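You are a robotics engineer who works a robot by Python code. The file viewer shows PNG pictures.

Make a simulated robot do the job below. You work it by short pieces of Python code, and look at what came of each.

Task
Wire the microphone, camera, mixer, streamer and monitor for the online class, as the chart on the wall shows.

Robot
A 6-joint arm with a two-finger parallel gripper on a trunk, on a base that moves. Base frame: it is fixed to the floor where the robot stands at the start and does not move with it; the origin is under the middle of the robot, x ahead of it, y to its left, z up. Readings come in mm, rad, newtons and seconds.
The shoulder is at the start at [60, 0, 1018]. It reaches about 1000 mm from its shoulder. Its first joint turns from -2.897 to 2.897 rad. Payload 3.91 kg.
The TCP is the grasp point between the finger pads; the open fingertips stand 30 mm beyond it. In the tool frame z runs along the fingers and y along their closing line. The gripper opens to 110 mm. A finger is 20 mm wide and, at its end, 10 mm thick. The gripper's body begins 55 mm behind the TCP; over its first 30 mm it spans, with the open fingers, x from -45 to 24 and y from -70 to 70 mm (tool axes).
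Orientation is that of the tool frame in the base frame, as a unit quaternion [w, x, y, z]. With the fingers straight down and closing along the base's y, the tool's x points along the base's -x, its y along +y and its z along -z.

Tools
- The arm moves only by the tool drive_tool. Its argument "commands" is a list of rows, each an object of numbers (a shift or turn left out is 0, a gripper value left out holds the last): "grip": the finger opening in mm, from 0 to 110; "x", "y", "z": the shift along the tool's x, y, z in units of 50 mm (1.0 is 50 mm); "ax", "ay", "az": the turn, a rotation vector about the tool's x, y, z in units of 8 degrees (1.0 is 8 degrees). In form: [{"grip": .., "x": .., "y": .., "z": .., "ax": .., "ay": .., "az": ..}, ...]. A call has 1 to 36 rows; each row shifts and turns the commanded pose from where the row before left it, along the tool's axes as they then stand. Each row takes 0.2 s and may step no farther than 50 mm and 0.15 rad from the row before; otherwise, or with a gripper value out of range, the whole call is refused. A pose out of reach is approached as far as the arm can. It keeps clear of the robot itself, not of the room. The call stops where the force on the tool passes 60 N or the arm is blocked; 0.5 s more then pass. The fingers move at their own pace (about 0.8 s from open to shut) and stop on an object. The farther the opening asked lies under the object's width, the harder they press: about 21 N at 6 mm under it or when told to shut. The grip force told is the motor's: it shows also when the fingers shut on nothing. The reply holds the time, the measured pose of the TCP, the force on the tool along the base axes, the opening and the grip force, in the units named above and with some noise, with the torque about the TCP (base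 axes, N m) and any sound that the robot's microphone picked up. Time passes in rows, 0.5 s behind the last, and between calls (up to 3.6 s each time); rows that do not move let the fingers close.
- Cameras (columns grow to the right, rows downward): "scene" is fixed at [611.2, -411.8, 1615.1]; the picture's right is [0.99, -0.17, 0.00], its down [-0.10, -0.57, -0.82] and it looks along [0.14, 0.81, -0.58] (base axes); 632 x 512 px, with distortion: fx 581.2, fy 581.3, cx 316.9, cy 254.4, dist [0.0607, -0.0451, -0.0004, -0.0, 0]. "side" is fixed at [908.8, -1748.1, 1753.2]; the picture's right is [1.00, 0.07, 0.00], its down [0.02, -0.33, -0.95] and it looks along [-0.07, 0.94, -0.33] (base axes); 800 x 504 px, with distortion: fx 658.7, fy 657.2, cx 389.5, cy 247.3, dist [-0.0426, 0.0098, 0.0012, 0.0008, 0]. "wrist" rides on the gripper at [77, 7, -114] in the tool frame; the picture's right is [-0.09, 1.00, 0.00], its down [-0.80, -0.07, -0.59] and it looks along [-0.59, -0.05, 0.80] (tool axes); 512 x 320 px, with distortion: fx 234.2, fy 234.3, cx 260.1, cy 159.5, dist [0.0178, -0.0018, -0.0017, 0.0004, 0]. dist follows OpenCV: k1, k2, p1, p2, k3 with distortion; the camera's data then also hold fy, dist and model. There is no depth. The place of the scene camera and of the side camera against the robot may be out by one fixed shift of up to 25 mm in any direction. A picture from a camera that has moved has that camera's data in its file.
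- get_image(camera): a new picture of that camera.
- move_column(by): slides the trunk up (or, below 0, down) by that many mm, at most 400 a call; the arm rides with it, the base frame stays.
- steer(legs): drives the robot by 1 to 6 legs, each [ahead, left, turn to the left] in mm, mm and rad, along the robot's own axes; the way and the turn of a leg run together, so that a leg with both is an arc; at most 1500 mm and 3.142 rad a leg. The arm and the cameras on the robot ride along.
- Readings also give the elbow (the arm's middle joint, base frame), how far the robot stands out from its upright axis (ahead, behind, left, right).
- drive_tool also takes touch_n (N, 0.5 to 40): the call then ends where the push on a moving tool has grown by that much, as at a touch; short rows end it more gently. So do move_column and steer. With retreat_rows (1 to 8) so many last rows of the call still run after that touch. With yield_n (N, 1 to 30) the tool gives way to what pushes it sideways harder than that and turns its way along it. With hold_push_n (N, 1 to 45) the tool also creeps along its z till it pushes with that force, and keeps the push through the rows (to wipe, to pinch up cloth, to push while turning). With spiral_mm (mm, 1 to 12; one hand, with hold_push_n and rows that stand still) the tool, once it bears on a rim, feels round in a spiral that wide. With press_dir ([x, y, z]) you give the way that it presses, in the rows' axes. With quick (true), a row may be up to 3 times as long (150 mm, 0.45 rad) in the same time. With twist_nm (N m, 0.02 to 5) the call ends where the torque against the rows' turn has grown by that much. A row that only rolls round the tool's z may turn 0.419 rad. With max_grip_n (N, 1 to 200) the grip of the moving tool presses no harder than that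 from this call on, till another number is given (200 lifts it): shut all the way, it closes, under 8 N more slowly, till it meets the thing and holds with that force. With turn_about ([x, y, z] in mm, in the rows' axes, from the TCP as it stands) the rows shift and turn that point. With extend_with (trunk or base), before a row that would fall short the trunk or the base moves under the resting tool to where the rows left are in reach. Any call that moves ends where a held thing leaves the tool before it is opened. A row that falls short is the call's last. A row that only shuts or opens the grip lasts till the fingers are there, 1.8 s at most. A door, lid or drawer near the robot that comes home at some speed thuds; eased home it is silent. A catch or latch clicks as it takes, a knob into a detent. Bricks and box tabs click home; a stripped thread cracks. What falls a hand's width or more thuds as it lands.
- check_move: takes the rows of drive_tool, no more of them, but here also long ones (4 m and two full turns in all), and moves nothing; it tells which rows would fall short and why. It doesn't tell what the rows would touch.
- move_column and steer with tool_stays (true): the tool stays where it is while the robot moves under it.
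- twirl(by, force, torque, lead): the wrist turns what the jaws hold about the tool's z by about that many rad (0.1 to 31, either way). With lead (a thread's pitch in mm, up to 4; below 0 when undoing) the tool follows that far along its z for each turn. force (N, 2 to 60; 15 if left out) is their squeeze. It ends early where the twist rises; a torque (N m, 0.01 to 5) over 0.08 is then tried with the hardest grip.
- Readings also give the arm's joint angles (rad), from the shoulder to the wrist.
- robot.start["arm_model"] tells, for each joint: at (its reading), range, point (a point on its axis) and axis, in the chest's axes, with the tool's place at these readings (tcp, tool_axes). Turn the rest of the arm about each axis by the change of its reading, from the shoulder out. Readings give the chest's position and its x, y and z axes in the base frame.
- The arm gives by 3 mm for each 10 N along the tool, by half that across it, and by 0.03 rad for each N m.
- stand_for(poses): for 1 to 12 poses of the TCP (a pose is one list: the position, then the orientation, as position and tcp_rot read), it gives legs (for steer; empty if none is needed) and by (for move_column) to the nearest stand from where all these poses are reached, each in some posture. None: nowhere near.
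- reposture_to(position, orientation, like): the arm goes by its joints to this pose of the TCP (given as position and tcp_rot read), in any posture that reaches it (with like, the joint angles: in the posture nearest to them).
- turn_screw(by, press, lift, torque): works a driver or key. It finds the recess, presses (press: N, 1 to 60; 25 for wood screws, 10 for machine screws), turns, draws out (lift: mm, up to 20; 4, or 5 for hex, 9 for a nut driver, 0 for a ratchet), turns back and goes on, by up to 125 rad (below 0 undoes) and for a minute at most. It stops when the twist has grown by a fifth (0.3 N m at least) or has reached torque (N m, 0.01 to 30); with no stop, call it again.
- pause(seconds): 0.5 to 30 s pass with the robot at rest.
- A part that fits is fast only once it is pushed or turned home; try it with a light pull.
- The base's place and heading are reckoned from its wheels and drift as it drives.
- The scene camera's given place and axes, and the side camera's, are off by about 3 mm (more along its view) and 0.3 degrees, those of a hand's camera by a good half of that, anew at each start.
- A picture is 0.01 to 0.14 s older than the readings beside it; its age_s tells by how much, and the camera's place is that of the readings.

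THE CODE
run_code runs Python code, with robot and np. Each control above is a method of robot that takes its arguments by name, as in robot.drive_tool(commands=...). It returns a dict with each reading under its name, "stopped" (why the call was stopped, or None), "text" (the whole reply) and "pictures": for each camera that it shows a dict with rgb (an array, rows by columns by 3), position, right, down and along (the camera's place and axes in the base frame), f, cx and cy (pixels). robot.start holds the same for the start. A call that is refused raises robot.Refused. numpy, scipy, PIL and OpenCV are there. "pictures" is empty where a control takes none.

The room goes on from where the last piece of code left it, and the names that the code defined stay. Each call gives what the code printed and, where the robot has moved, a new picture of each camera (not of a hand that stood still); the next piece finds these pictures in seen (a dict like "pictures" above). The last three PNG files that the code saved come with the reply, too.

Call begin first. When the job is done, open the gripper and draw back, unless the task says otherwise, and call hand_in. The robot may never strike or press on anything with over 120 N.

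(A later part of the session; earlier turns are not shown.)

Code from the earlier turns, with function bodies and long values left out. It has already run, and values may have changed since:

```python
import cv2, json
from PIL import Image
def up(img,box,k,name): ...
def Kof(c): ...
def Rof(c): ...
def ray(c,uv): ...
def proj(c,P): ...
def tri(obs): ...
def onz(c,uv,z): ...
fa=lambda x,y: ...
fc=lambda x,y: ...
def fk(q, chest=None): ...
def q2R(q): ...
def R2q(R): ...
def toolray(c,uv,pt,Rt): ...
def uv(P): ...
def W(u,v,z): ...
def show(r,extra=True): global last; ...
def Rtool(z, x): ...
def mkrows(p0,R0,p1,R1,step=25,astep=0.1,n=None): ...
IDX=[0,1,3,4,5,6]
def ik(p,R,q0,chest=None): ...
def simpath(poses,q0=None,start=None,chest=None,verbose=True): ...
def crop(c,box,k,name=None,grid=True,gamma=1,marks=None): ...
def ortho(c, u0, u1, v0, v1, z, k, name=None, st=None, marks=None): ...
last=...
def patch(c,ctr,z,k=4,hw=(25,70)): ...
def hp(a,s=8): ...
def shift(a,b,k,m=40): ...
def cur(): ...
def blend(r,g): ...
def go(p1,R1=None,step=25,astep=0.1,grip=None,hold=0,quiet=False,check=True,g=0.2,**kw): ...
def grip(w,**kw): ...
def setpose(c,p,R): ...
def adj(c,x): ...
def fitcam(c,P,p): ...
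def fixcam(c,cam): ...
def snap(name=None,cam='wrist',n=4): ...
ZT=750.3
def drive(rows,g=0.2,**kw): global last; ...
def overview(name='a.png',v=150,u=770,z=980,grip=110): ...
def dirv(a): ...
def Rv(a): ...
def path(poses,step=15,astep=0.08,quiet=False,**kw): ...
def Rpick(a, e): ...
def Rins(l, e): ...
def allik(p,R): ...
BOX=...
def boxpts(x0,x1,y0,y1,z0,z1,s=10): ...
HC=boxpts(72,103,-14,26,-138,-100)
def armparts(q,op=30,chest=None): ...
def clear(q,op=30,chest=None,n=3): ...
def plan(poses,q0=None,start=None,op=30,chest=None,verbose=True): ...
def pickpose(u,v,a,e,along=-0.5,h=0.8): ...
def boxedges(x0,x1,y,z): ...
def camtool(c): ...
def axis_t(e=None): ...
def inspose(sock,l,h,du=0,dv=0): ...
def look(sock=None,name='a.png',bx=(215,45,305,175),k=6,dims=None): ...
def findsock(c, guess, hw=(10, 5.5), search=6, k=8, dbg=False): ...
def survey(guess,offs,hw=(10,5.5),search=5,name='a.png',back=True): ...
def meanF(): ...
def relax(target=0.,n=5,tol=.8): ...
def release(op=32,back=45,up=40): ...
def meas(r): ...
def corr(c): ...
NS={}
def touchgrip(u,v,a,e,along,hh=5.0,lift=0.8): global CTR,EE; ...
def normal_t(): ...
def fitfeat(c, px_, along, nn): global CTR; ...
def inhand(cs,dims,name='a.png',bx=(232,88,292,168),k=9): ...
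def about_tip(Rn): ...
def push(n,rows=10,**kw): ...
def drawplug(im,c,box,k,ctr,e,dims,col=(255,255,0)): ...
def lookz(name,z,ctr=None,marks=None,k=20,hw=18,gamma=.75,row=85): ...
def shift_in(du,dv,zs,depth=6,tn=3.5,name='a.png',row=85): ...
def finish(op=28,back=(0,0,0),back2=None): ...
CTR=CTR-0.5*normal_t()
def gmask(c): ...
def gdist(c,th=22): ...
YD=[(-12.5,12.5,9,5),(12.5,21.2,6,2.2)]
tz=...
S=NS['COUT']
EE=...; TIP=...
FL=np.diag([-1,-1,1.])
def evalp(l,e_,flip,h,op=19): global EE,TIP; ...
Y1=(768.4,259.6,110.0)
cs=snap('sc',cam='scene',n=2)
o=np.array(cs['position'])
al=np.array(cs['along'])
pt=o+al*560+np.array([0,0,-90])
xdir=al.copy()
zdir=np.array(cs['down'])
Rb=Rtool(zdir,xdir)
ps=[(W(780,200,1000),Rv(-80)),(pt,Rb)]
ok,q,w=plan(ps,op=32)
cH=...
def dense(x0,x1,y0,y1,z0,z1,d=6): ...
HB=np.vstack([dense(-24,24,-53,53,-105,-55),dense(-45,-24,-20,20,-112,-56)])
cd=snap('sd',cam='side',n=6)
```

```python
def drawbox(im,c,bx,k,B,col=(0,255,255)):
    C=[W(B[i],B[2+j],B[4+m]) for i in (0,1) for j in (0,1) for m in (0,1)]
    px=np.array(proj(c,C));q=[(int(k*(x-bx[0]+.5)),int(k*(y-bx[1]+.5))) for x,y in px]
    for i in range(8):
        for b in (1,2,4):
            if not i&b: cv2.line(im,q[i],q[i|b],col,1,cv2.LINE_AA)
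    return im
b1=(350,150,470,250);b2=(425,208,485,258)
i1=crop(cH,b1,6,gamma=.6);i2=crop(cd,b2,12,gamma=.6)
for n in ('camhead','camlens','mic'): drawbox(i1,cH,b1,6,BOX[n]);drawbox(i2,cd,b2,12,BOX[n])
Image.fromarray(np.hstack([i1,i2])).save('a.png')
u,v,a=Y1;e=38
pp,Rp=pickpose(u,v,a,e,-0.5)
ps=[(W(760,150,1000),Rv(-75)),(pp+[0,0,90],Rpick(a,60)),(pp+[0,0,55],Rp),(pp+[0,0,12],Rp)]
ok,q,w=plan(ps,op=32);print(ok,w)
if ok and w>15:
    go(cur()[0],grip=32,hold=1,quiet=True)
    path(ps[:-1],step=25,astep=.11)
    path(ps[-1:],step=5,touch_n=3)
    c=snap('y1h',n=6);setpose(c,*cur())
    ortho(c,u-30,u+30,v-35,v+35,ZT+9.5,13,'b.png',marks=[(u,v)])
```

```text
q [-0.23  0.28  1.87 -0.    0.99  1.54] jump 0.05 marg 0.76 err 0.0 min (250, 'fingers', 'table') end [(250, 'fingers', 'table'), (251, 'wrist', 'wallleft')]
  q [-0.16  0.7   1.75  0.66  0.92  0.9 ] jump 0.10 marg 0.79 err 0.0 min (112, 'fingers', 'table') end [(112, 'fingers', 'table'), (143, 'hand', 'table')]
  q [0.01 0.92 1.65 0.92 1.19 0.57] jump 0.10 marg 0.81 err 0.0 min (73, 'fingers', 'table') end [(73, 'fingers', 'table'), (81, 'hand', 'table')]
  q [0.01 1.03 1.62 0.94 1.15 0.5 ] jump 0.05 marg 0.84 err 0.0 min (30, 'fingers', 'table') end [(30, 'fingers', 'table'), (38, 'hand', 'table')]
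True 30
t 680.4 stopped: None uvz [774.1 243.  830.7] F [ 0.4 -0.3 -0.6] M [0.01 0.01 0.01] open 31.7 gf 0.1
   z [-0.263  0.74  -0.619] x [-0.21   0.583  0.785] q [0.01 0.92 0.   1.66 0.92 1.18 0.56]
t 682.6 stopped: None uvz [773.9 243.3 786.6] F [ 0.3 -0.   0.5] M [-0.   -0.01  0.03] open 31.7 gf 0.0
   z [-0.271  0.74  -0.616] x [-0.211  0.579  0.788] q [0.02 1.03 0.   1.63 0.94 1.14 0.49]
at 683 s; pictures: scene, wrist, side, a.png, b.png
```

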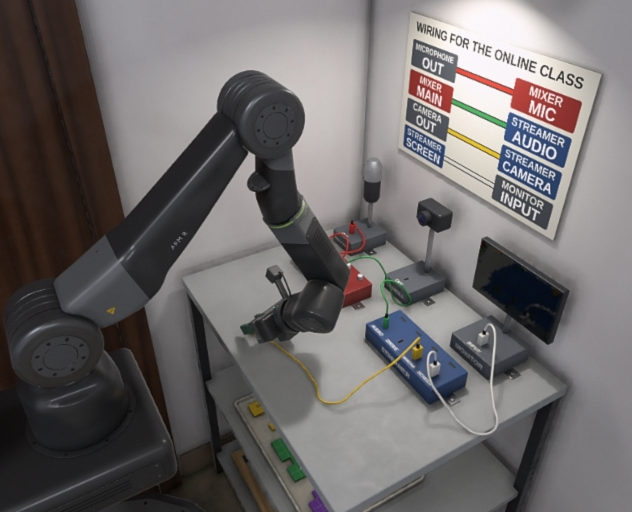

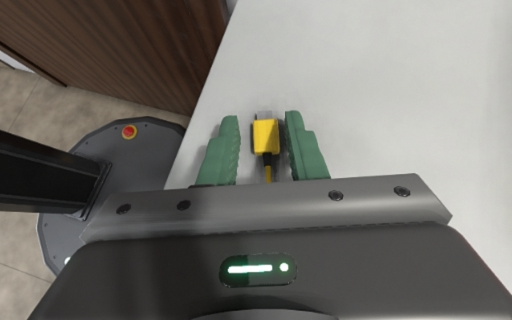

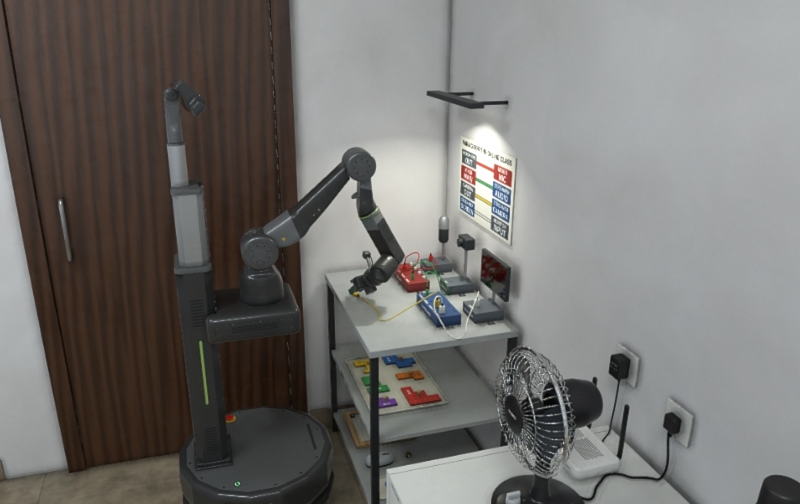

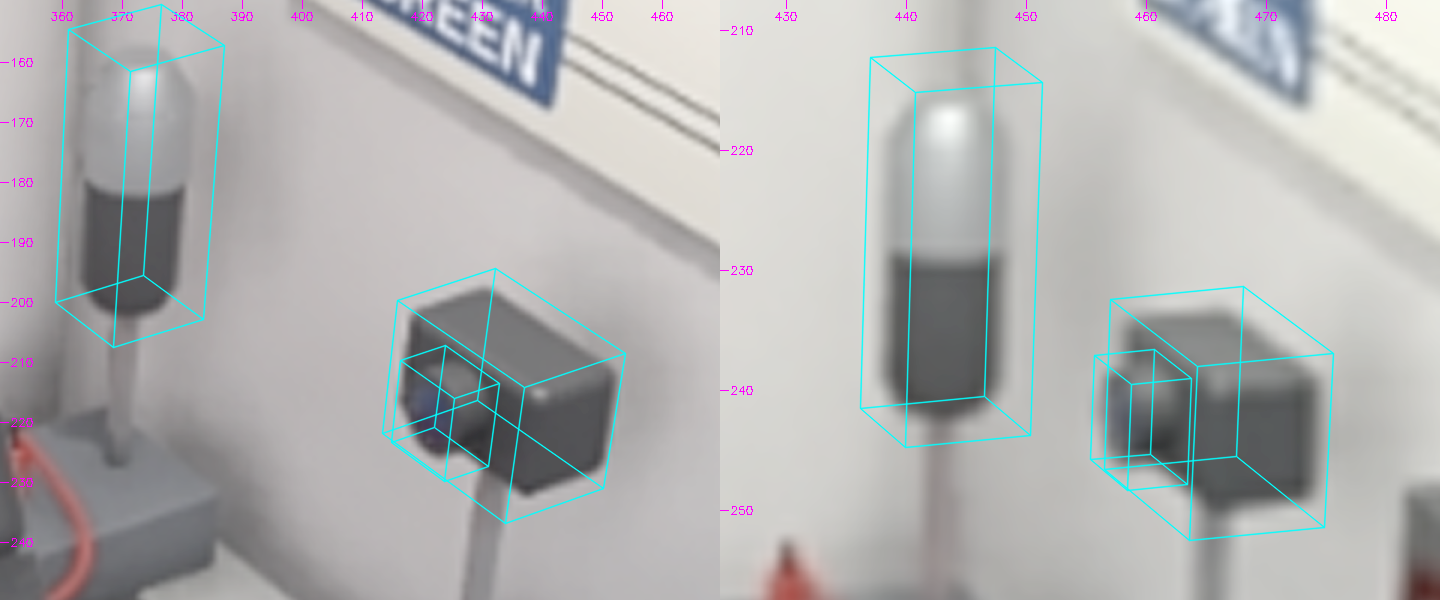

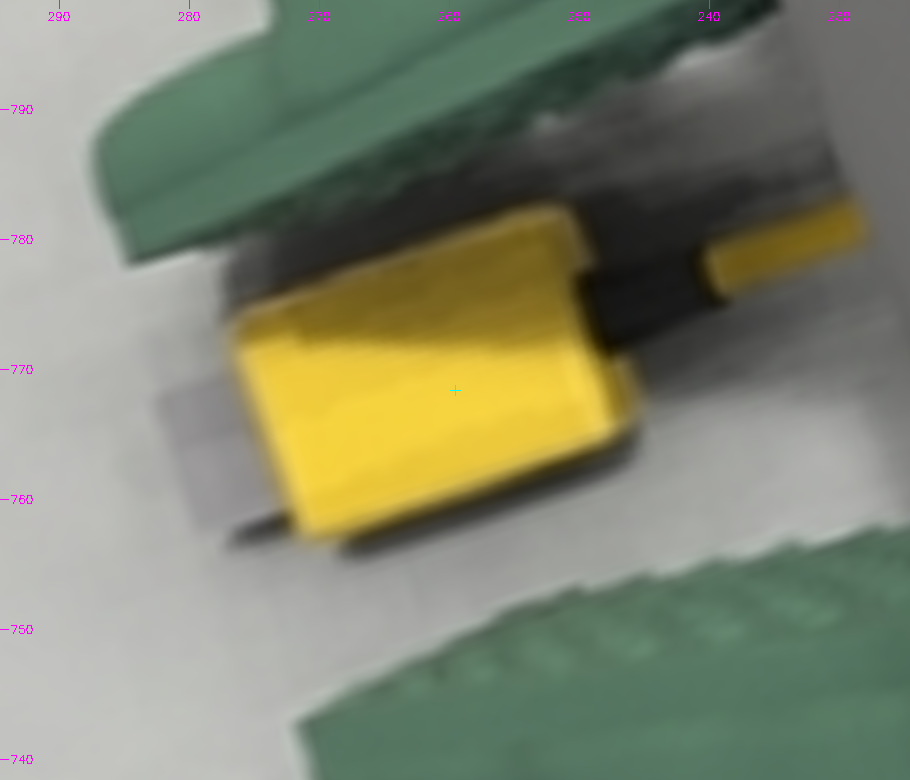

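```python
u,v,a=769.4,261.0,109.7
c1=touchgrip(u,v,a,e,-3.0,hh=5)
go(cur()[0]+[0,0,35],step=6,quiet=True)
c2=snap('h2',n=8)
inhand([c1,c2],YD,bx=(232,80,292,160))
```

```text
t 685.6 stopped: stopped in row 7: the force on the tool changed by as much as was asked; the commanded pose now lies on the row's line, as far along as the tool got uvz [776.1 241.3 776.2] F [ 0.2 -0.5  2.7] M [ 0.01 -0.05  0.  ] open 31.6 gf 0.1
   z [-0.265  0.741 -0.617] x [-0.206  0.582  0.787] q [0.02 1.06 0.   1.62 0.95 1.13 0.48]
   err [-0.2 -0.4  1.8] 0.17
corner z 749.8444008027687
t 687.0 stopped: None uvz [778.  239.4 777.9] F [-0.8 -0.1  1.5] M [ 0.03 -0.01  0.01] open 17.9 gf 21.3
EE 37.9824830093624 CTR [-4.843  0.    29.78 ]
at 689 s; pictures: scene, wrist, side, a.png
```

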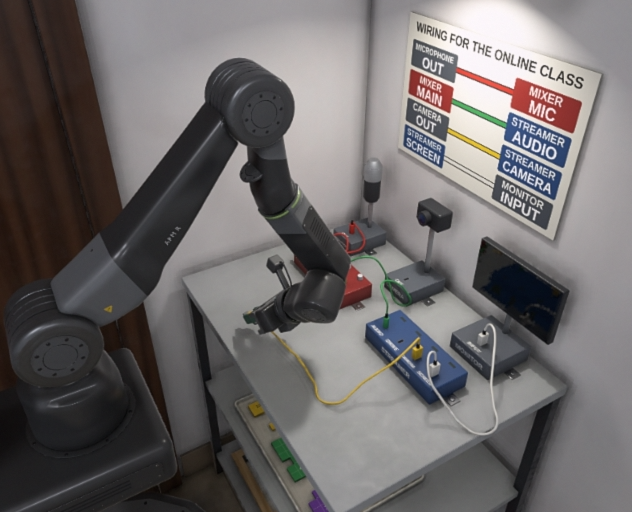

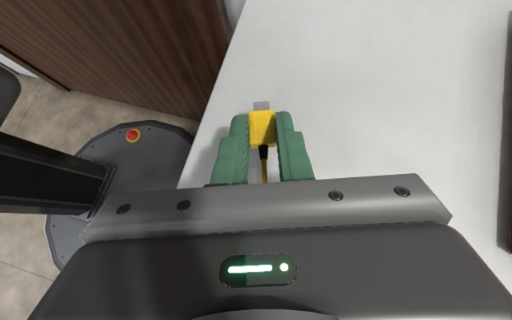

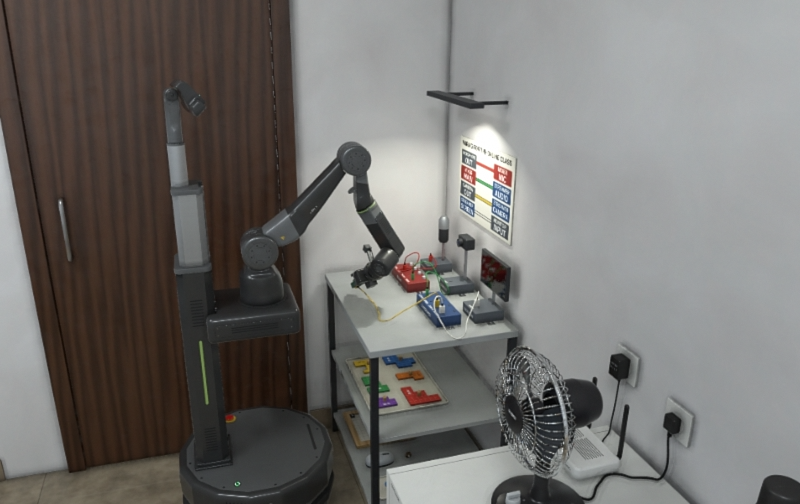

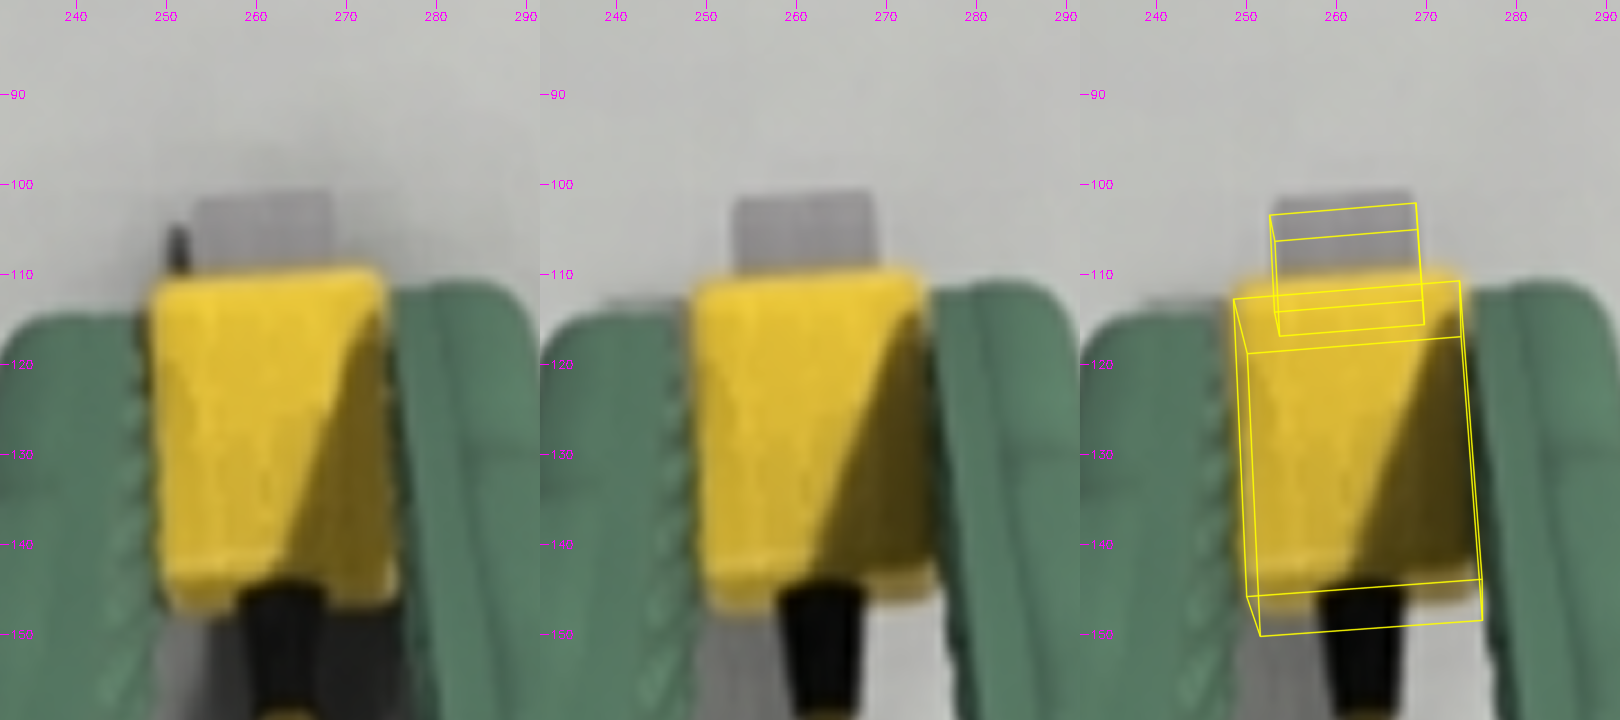

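```python
fitfeat(c2,np.array([260.7,101.1]),21.2,2.2)
TIP=CTR+21.2*axis_t();print(TIP)
o,d=ray(cd,(507,102));o=uv(o);d=uv(d);Pw=o+d*(1222-o[0])/d[0];print('lamp wall end',Pw)
print([uv(onz(cd,p,Pw[2])).round() for p in ((428,93),(440,91),(470,106),(484,104))])
S=NS['COUT']
def tp(u,v,z,l=90): 
    R=Rins(l,EE);return W(u,v,z)-R@TIP,R
ps=[(W(820,200,900),Rpick(105,65)),(W(870,120,1000),Rv(-85)),tp(960,45,1020),tp(1050,45,1000),tp(1075,110,940),tp(1070,190,880)]
ok,q,w=plan(ps,op=19);print(ok,w)
ps2=[tp(1085,204,840),tp(1105,198,808),tp(1128,195,800)]
print(plan(ps2,q0=q,start=ps[-1],op=19)[::2])
```

```text
shift [1.334 0.081] CTR [-4.022  0.081 30.831]
[ 9.025  0.081 47.541]
lamp wall end [1222.       7.023 1477.936]
[array([1067.,  327., 1478.]), array([1134.,  382., 1478.]), array([1065.,  -59., 1478.]), array([1128.,  -24., 1478.])]
  q [-0.08  0.65  1.67  0.53  0.98  1.06] jump 0.11 marg 0.89 err 0.0 min (71, 'fingers', 'table') end [(145, 'fingers', 'table'), (153, 'fingers', 'mixer')]
  q [-0.1   0.5   1.57  0.    1.08  1.59] jump 0.10 marg 0.93 err 0.0 min (162, 'fingers', 'table') end [(187, 'fingers', 'gplug1'), (212, 'fingers', 'wplug1')]
  q [-0.19  0.67  1.34 -0.67  1.34  1.99] jump 0.11 marg 0.67 err 0.0 min (190, 'fingers', 'gplug1') end [(200, 'hand', 'camhead'), (204, 'camera', 'camlens')]
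  q [-0.17  0.89  1.01 -0.66  1.41  1.9 ] jump 0.09 marg 0.59 err 0.0 min (119, 'hand', 'wallback') end [(119, 'hand', 'wallback'), (121, 'wrist', 'wallback')]
  q [-0.26  1.02  0.92 -0.65  1.43  2.  ] jump 0.04 marg 0.58 err 0.0 min (56, 'hand', 'camhead') end [(56, 'hand', 'camhead'), (59, 'hand', 'camlens')]
  q [-0.37  1.13  0.88 -0.62  1.44  2.12] jump 0.03 marg 0.57 err 0.0 min (34, 'hand', 'camlens') end [(36, 'hand', 'camlens'), (40, 'hand', 'camhead')]
True 34
  q [-0.38  1.22  0.8  -0.61  1.43  2.14] jump 0.05 marg 0.57 err 0.0 min (24, 'hand', 'camlens') end [(24, 'hand', 'camlens'), (25, 'hand', 'camhead')]
  q [-0.37  1.31  0.7  -0.62  1.43  2.12] jump 0.05 marg 0.58 err 0.0 min (5, 'hand', 'camhead') end [(5, 'hand', 'camhead'), (20, 'hand', 'camlens')]
  q [-0.35  1.39  0.56 -0.62  1.48  2.07] jump 0.08 marg 0.52 err 0.0 min (0, 'hand', 'camhead') end [(2, 'hand', 'camhead'), (4, 'hand', 'camlens')]
(np.True_, 0)
at 689 s; pictures: none, as the robot has not moved
```

```python
r=path(ps[:4],step=10,astep=.07,touch_n=3)
cs=snap('sc',cam='scene',n=3);cd=snap('sd',cam='side',n=3)
Image.fromarray(np.hstack([crop(cs,(330,200,490,400),4),crop(cd,(390,200,490,325),6.4)])).save('a.png')
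```

```text
t 708.8 stopped: None uvz [1050.3   67.5 1043.9] F [-0.1 -0.4 -0.1] M [ 0.01 -0.01  0.  ] open 18.0 gf 20.7
   z [ 0.005 -0.619 -0.786] x [-0.002  0.786 -0.619] q [-0.17  0.88  0.    1.02 -0.67  1.41  1.9 ]
at 709 s; pictures: scene, wrist, side, a.png
```

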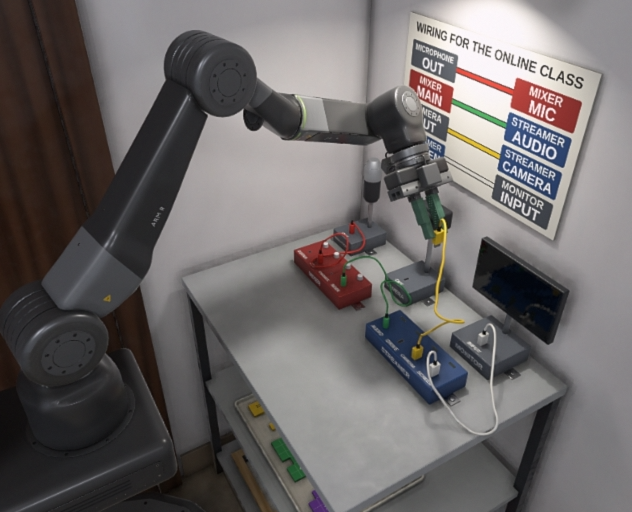

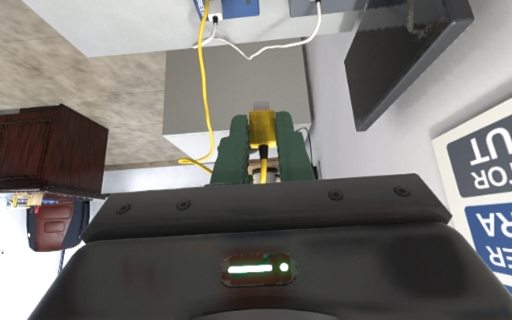

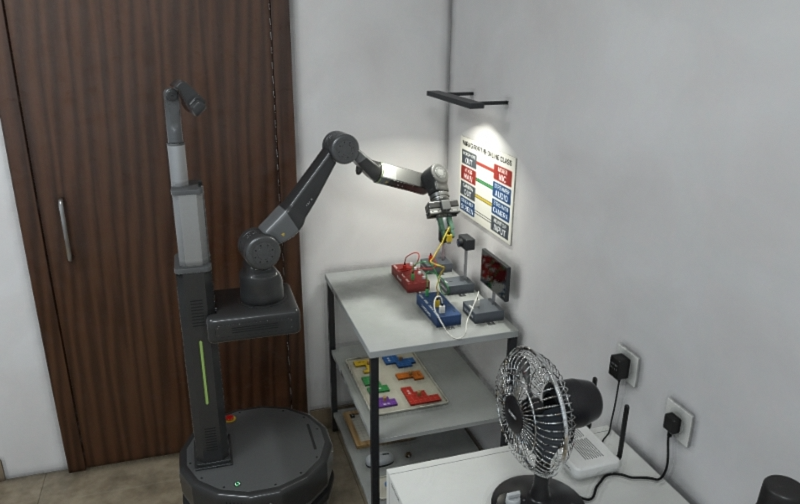

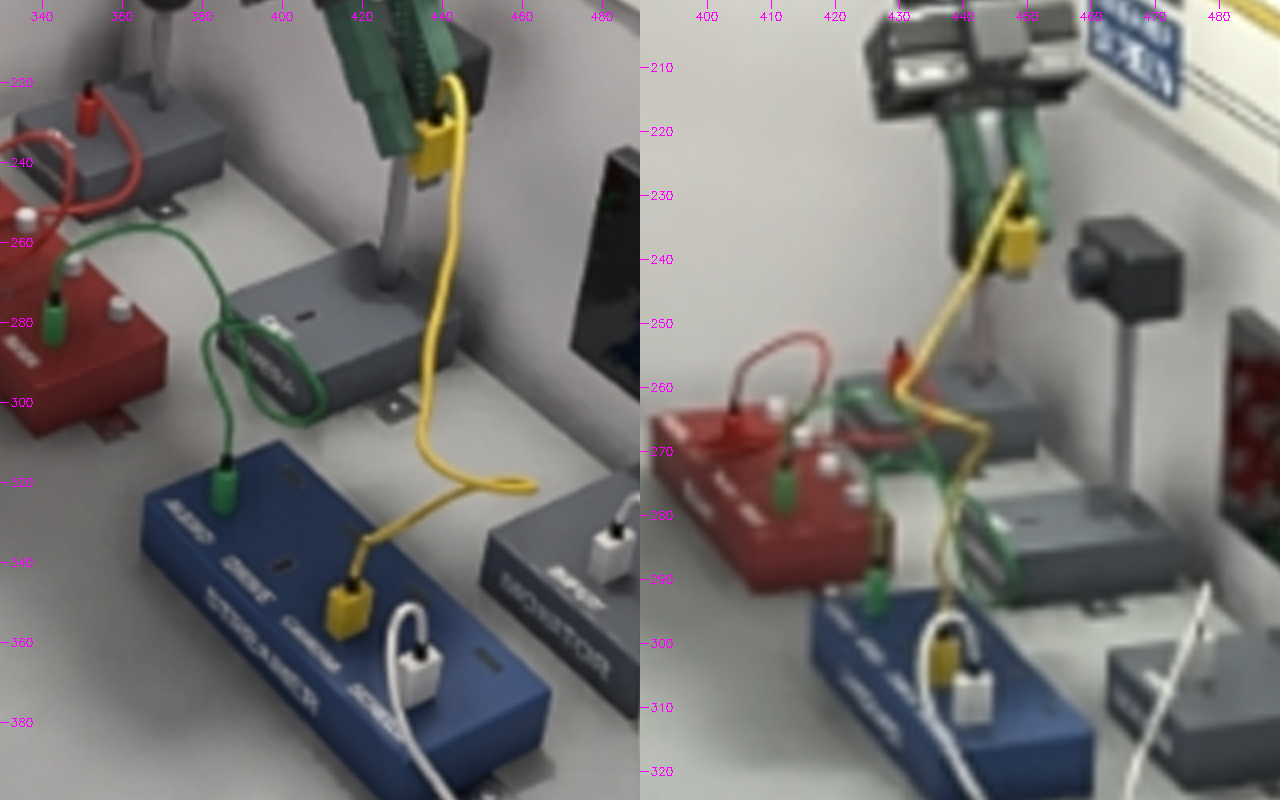

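```python
ps3=[tp(1075,110,940),tp(1075,190,880),tp(1092,212,835)]
ok,q,w=plan(ps3,op=19);print(ok,w)
if ok and w>12:
    r=path(ps3,step=8,astep=.07,touch_n=3)
    c=look(S,dims=YD,bx=(215,25,335,165),k=5)
    cs=snap('sc',cam='scene',n=3);cd=snap('sd',cam='side',n=3)
    Image.fromarray(np.hstack([crop(cs,(320,180,480,380),4),crop(cd,(390,200,490,325),6.4)])).save('b.png')
```

```text
q [-0.26  1.02  0.92 -0.65  1.43  2.  ] jump 0.04 marg 0.58 err 0.0 min (56, 'hand', 'camhead') end [(56, 'hand', 'camhead'), (59, 'hand', 'camlens')]
  q [-0.37  1.14  0.86 -0.62  1.45  2.12] jump 0.03 marg 0.56 err 0.0 min (32, 'hand', 'camlens') end [(32, 'hand', 'camlens'), (35, 'hand', 'camhead')]
  q [-0.39  1.25  0.75 -0.61  1.45  2.13] jump 0.04 marg 0.55 err 0.0 min (20, 'hand', 'camhead') end [(20, 'hand', 'camhead'), (30, 'camera', 'rplug1')]
True 20
t 719.9 stopped: None uvz [1092.7  234.2  878.7] F [-0.8  0.2  0. ] M [ 0.04  0.   -0.01] open 18.0 gf 20.9
   z [ 0.007 -0.616 -0.788] x [-0.001  0.788 -0.616] q [-0.39  1.24  0.    0.77 -0.61  1.44  2.14]
at 720 s; pictures: scene, wrist, side, a.png, b.png
```

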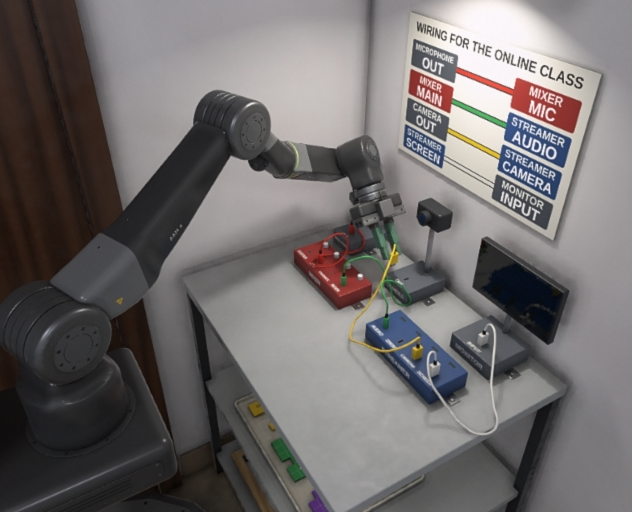

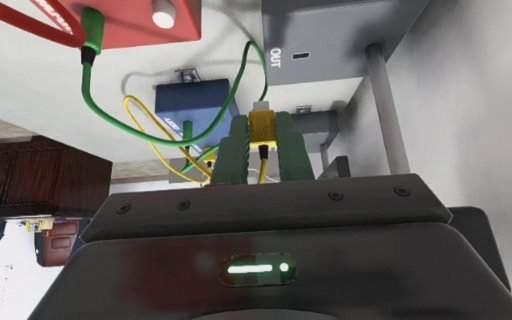

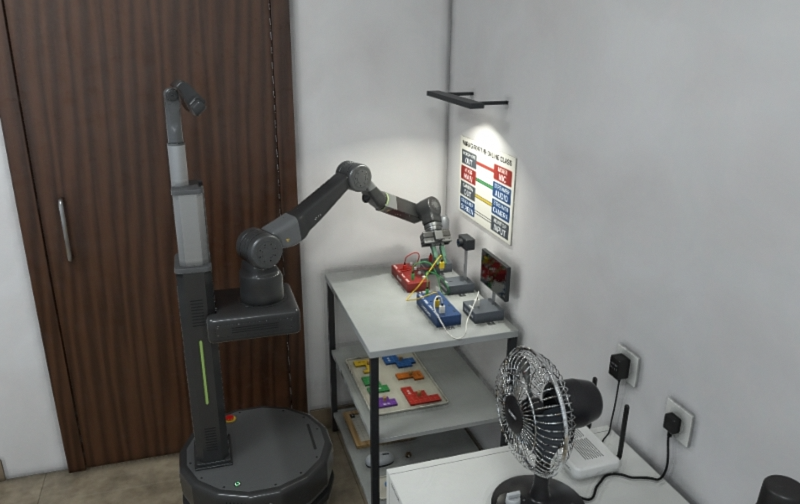

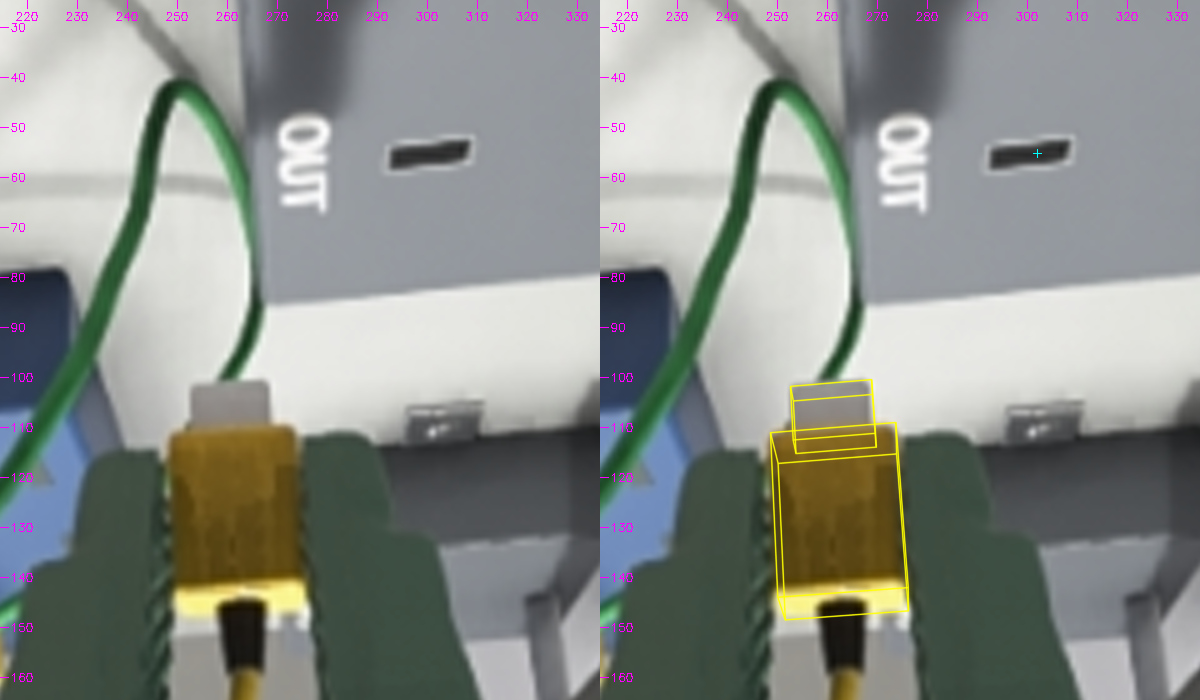

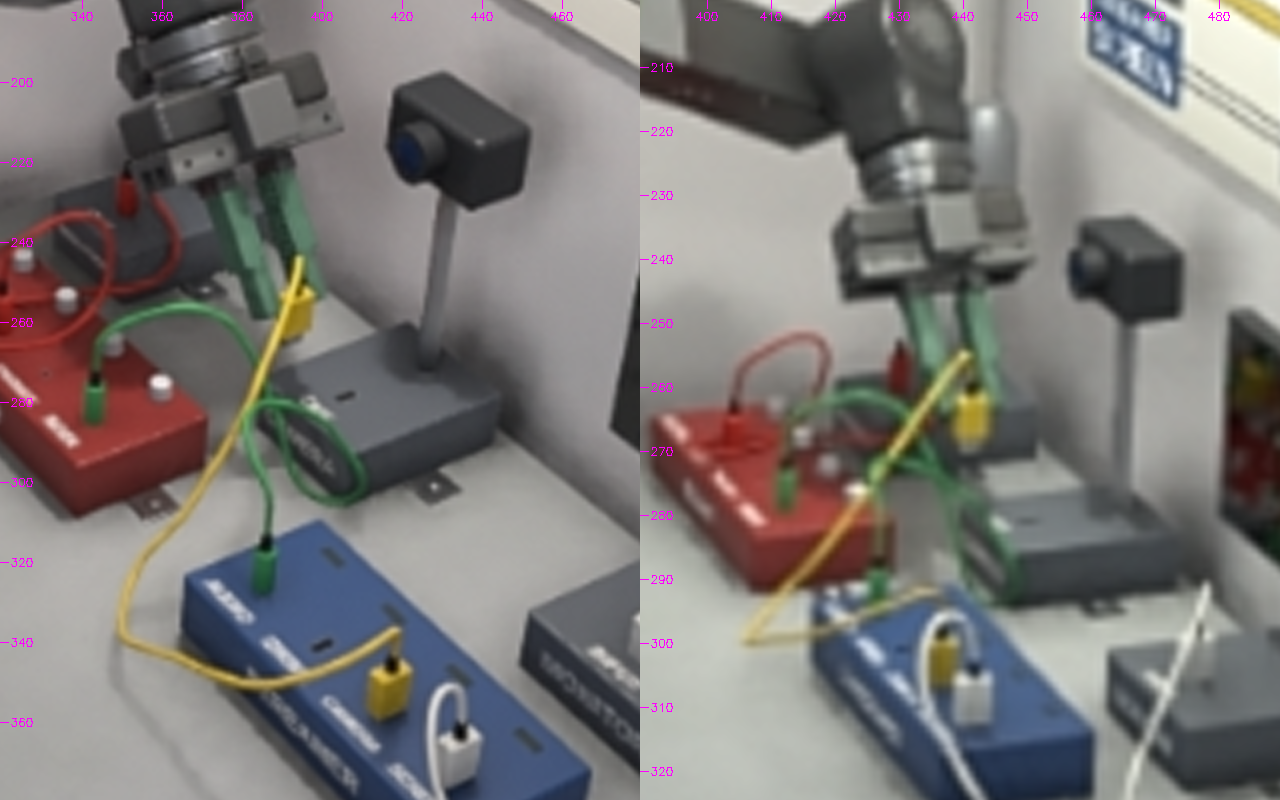

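```python
ps3=[tp(1104,212,805),tp(1126,210,797),tp(1127.2,197,795)]
ok,q,w=plan(ps3,op=19);print(ok,w)
if ok and w>3:
    r=path(ps3,step=3,astep=.07,touch_n=2.5)
    if not r['stopped']:
        r=go(tp(1127.2,197,787)[0],step=1,touch_n=2,g=0)
        tz=uv(cur()[0]+cur()[1]@TIP)[2]
    c=lookz('a.png',tz,row=76)
    cs=snap('sc',cam='scene',n=3);cd=snap('sd',cam='side',n=3)
    Image.fromarray(np.hstack([crop(cs,(340,160,468,320),5),crop(cd,(410,200,490,300),8)])).save('b.png')
```

```text
q [-0.39  1.32  0.69 -0.61  1.45  2.13] jump 0.04 marg 0.56 err 0.0 min (12, 'hand', 'camhead') end [(12, 'hand', 'camhead'), (28, 'wrist', 'mic')]
  q [-0.37  1.39  0.55 -0.61  1.49  2.08] jump 0.07 marg 0.51 err 0.0 min (9, 'wrist', 'mic') end [(9, 'wrist', 'mic'), (11, 'camera', 'mic')]
  q [-0.35  1.39  0.57 -0.62  1.47  2.08] jump 0.01 marg 0.52 err 0.0 min (5, 'hand', 'camhead') end [(5, 'hand', 'camhead'), (7, 'hand', 'camlens')]
True 5
t 725.1 stopped: None uvz [1128.1  219.7  838.9] F [-0.4 -0.1 -0.4] M [0.02 0.   0.01] open 18.0 gf 20.7
   z [ 0.007 -0.616 -0.788] x [-0.001  0.788 -0.616] q [-0.36  1.38  0.    0.58 -0.62  1.46  2.08]
t 727.2 stopped: stopped in row 8: the force on the tool changed by as much as was asked; the commanded pose now lies on the row's line, as far along as the tool got uvz [1127.3  218.5  834. ] F [-0.3 -0.7  1.4] M [-0.01  0.01  0.02] open 18.0 gf 21.1
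   z [ 0.007 -0.616 -0.788] x [-0.001  0.788 -0.616] q [-0.36  1.38  0.    0.58 -0.62  1.46  2.09]
   err [ 0.2 -0.6  4. ] 0.31
tip [1127.35  197.05  790.97]
at 727 s; pictures: scene, wrist, side, a.png, b.png
```

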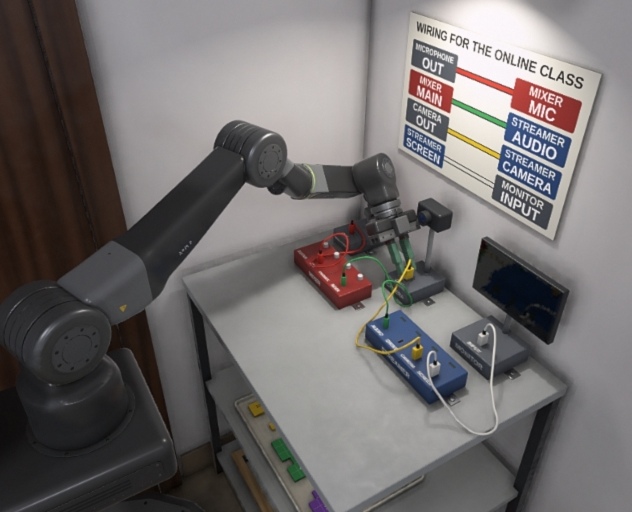

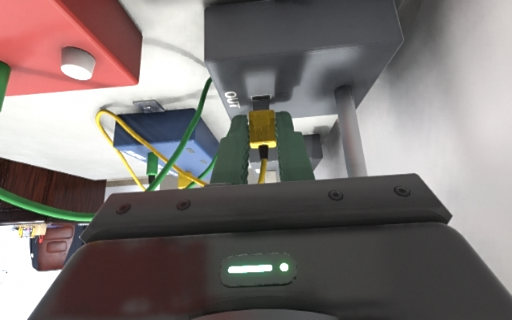

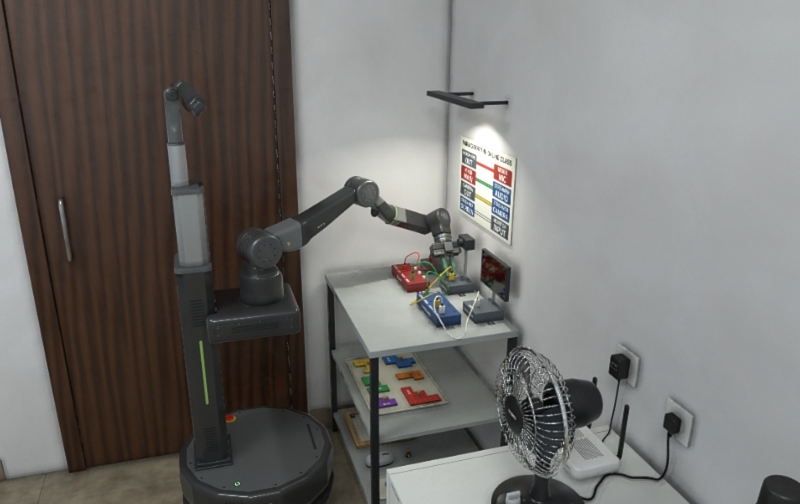

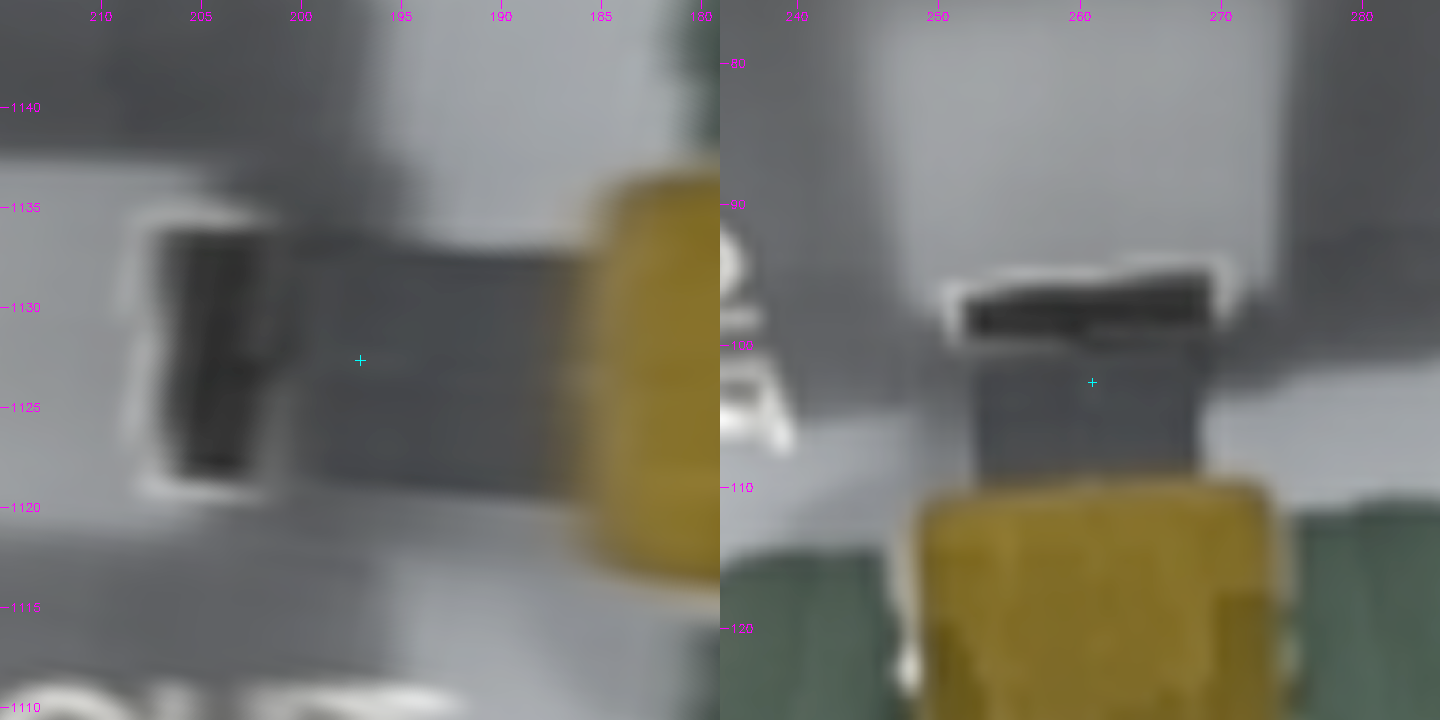

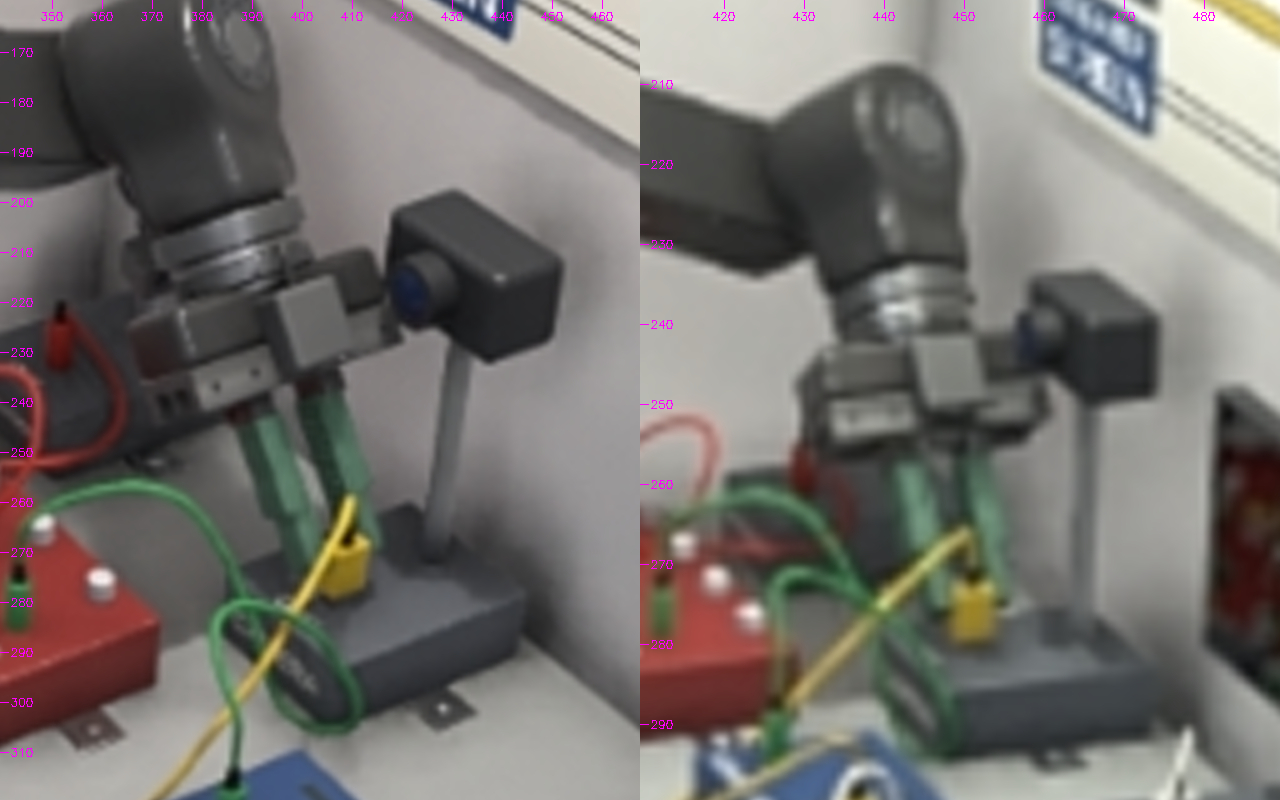

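```python
c=shift_in(0.3,7.1,tz,depth=5,row=76)
print(meanF())
```

```text
t 731.5 stopped: stopped in row 11: the force on the tool changed by as much as was asked; the commanded pose now lies on the row's line, as far along as the tool got uvz [1127.6  225.7  831.5] F [ 2.  -1.2  1. ] M [-0.09 -0.07  0.06] open 18.0 gf 20.7
   z [ 0.002 -0.615 -0.789] x [-0.004  0.789 -0.615] q [-0.36  1.39  0.    0.56 -0.62  1.47  2.08]
   err [ 0.1 -0.6  2.5] 0.24
tip [1127.65  204.15  788.48]
[ 1.207 -1.46   0.53 ]
at 732 s; pictures: scene, wrist, side, a.png
```

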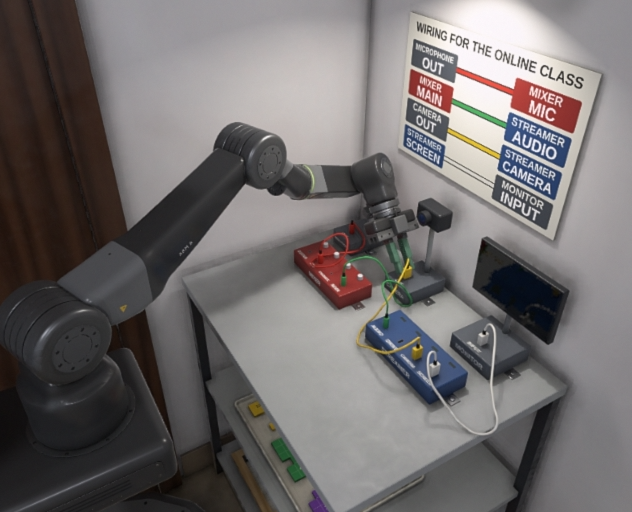

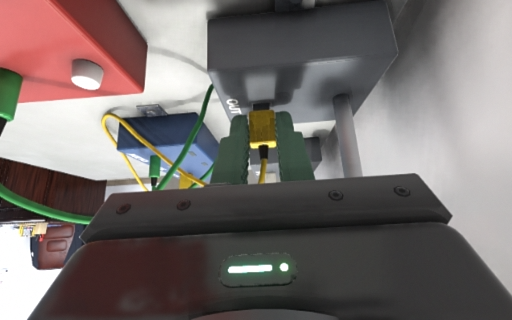

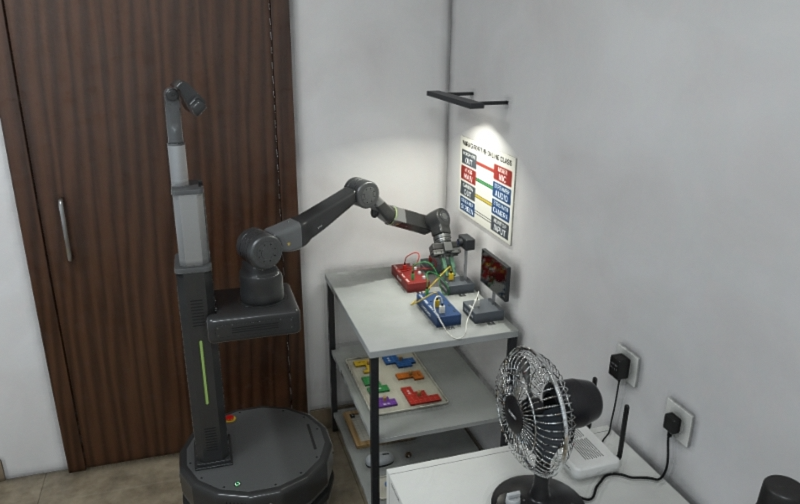

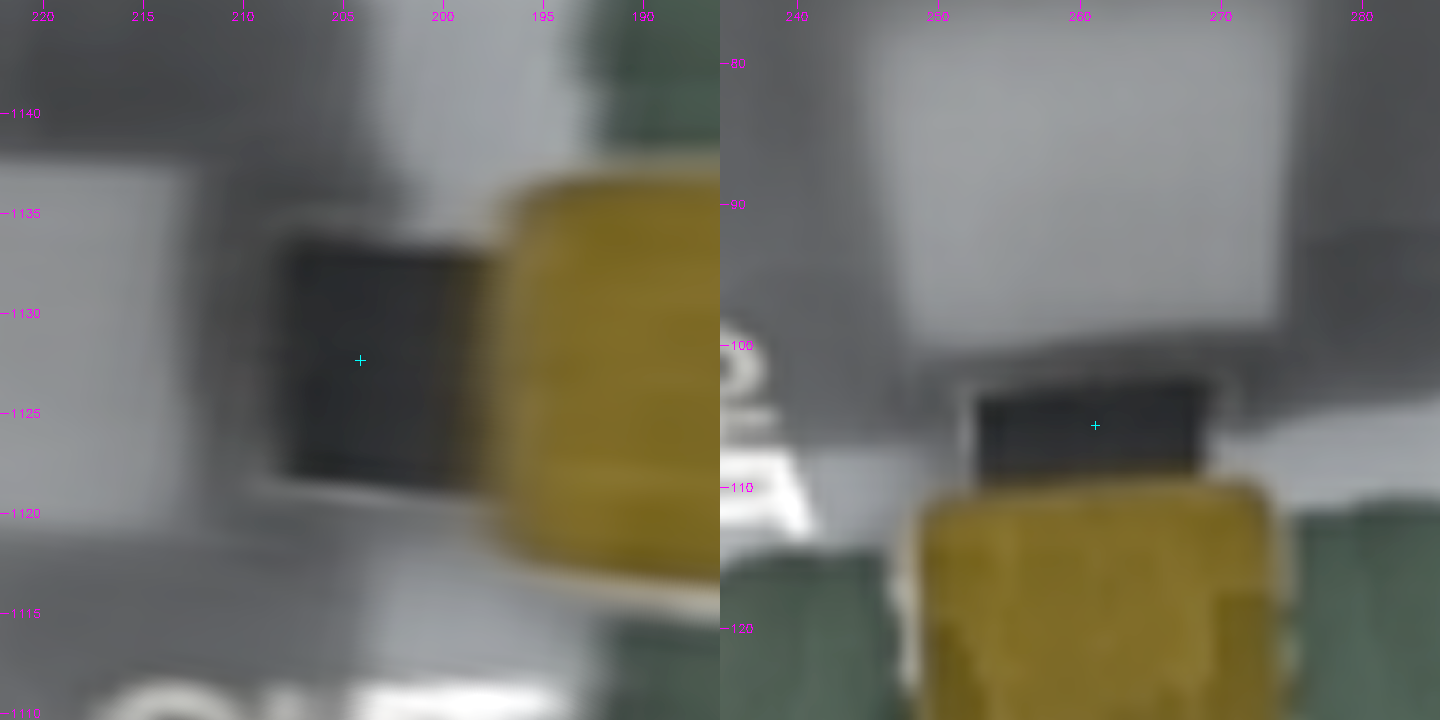

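```python
r=push(12,14)
c=lookz('a.png',tz,row=76)
```

```text
t 734.9 stopped: None uvz [1126.9  226.8  825.6] F [ 1.  -1.7 11.6] M [-0.28  0.05 -0.02] open 18.0 gf 21.1
   >> heard: snap
   tip [1127.2  204.4  782.7] meanF [1.19, -1.42, 9.19] | heard: snap
tip [1127.2   204.35  782.74]
at 735 s; pictures: scene, wrist, side, a.png
```

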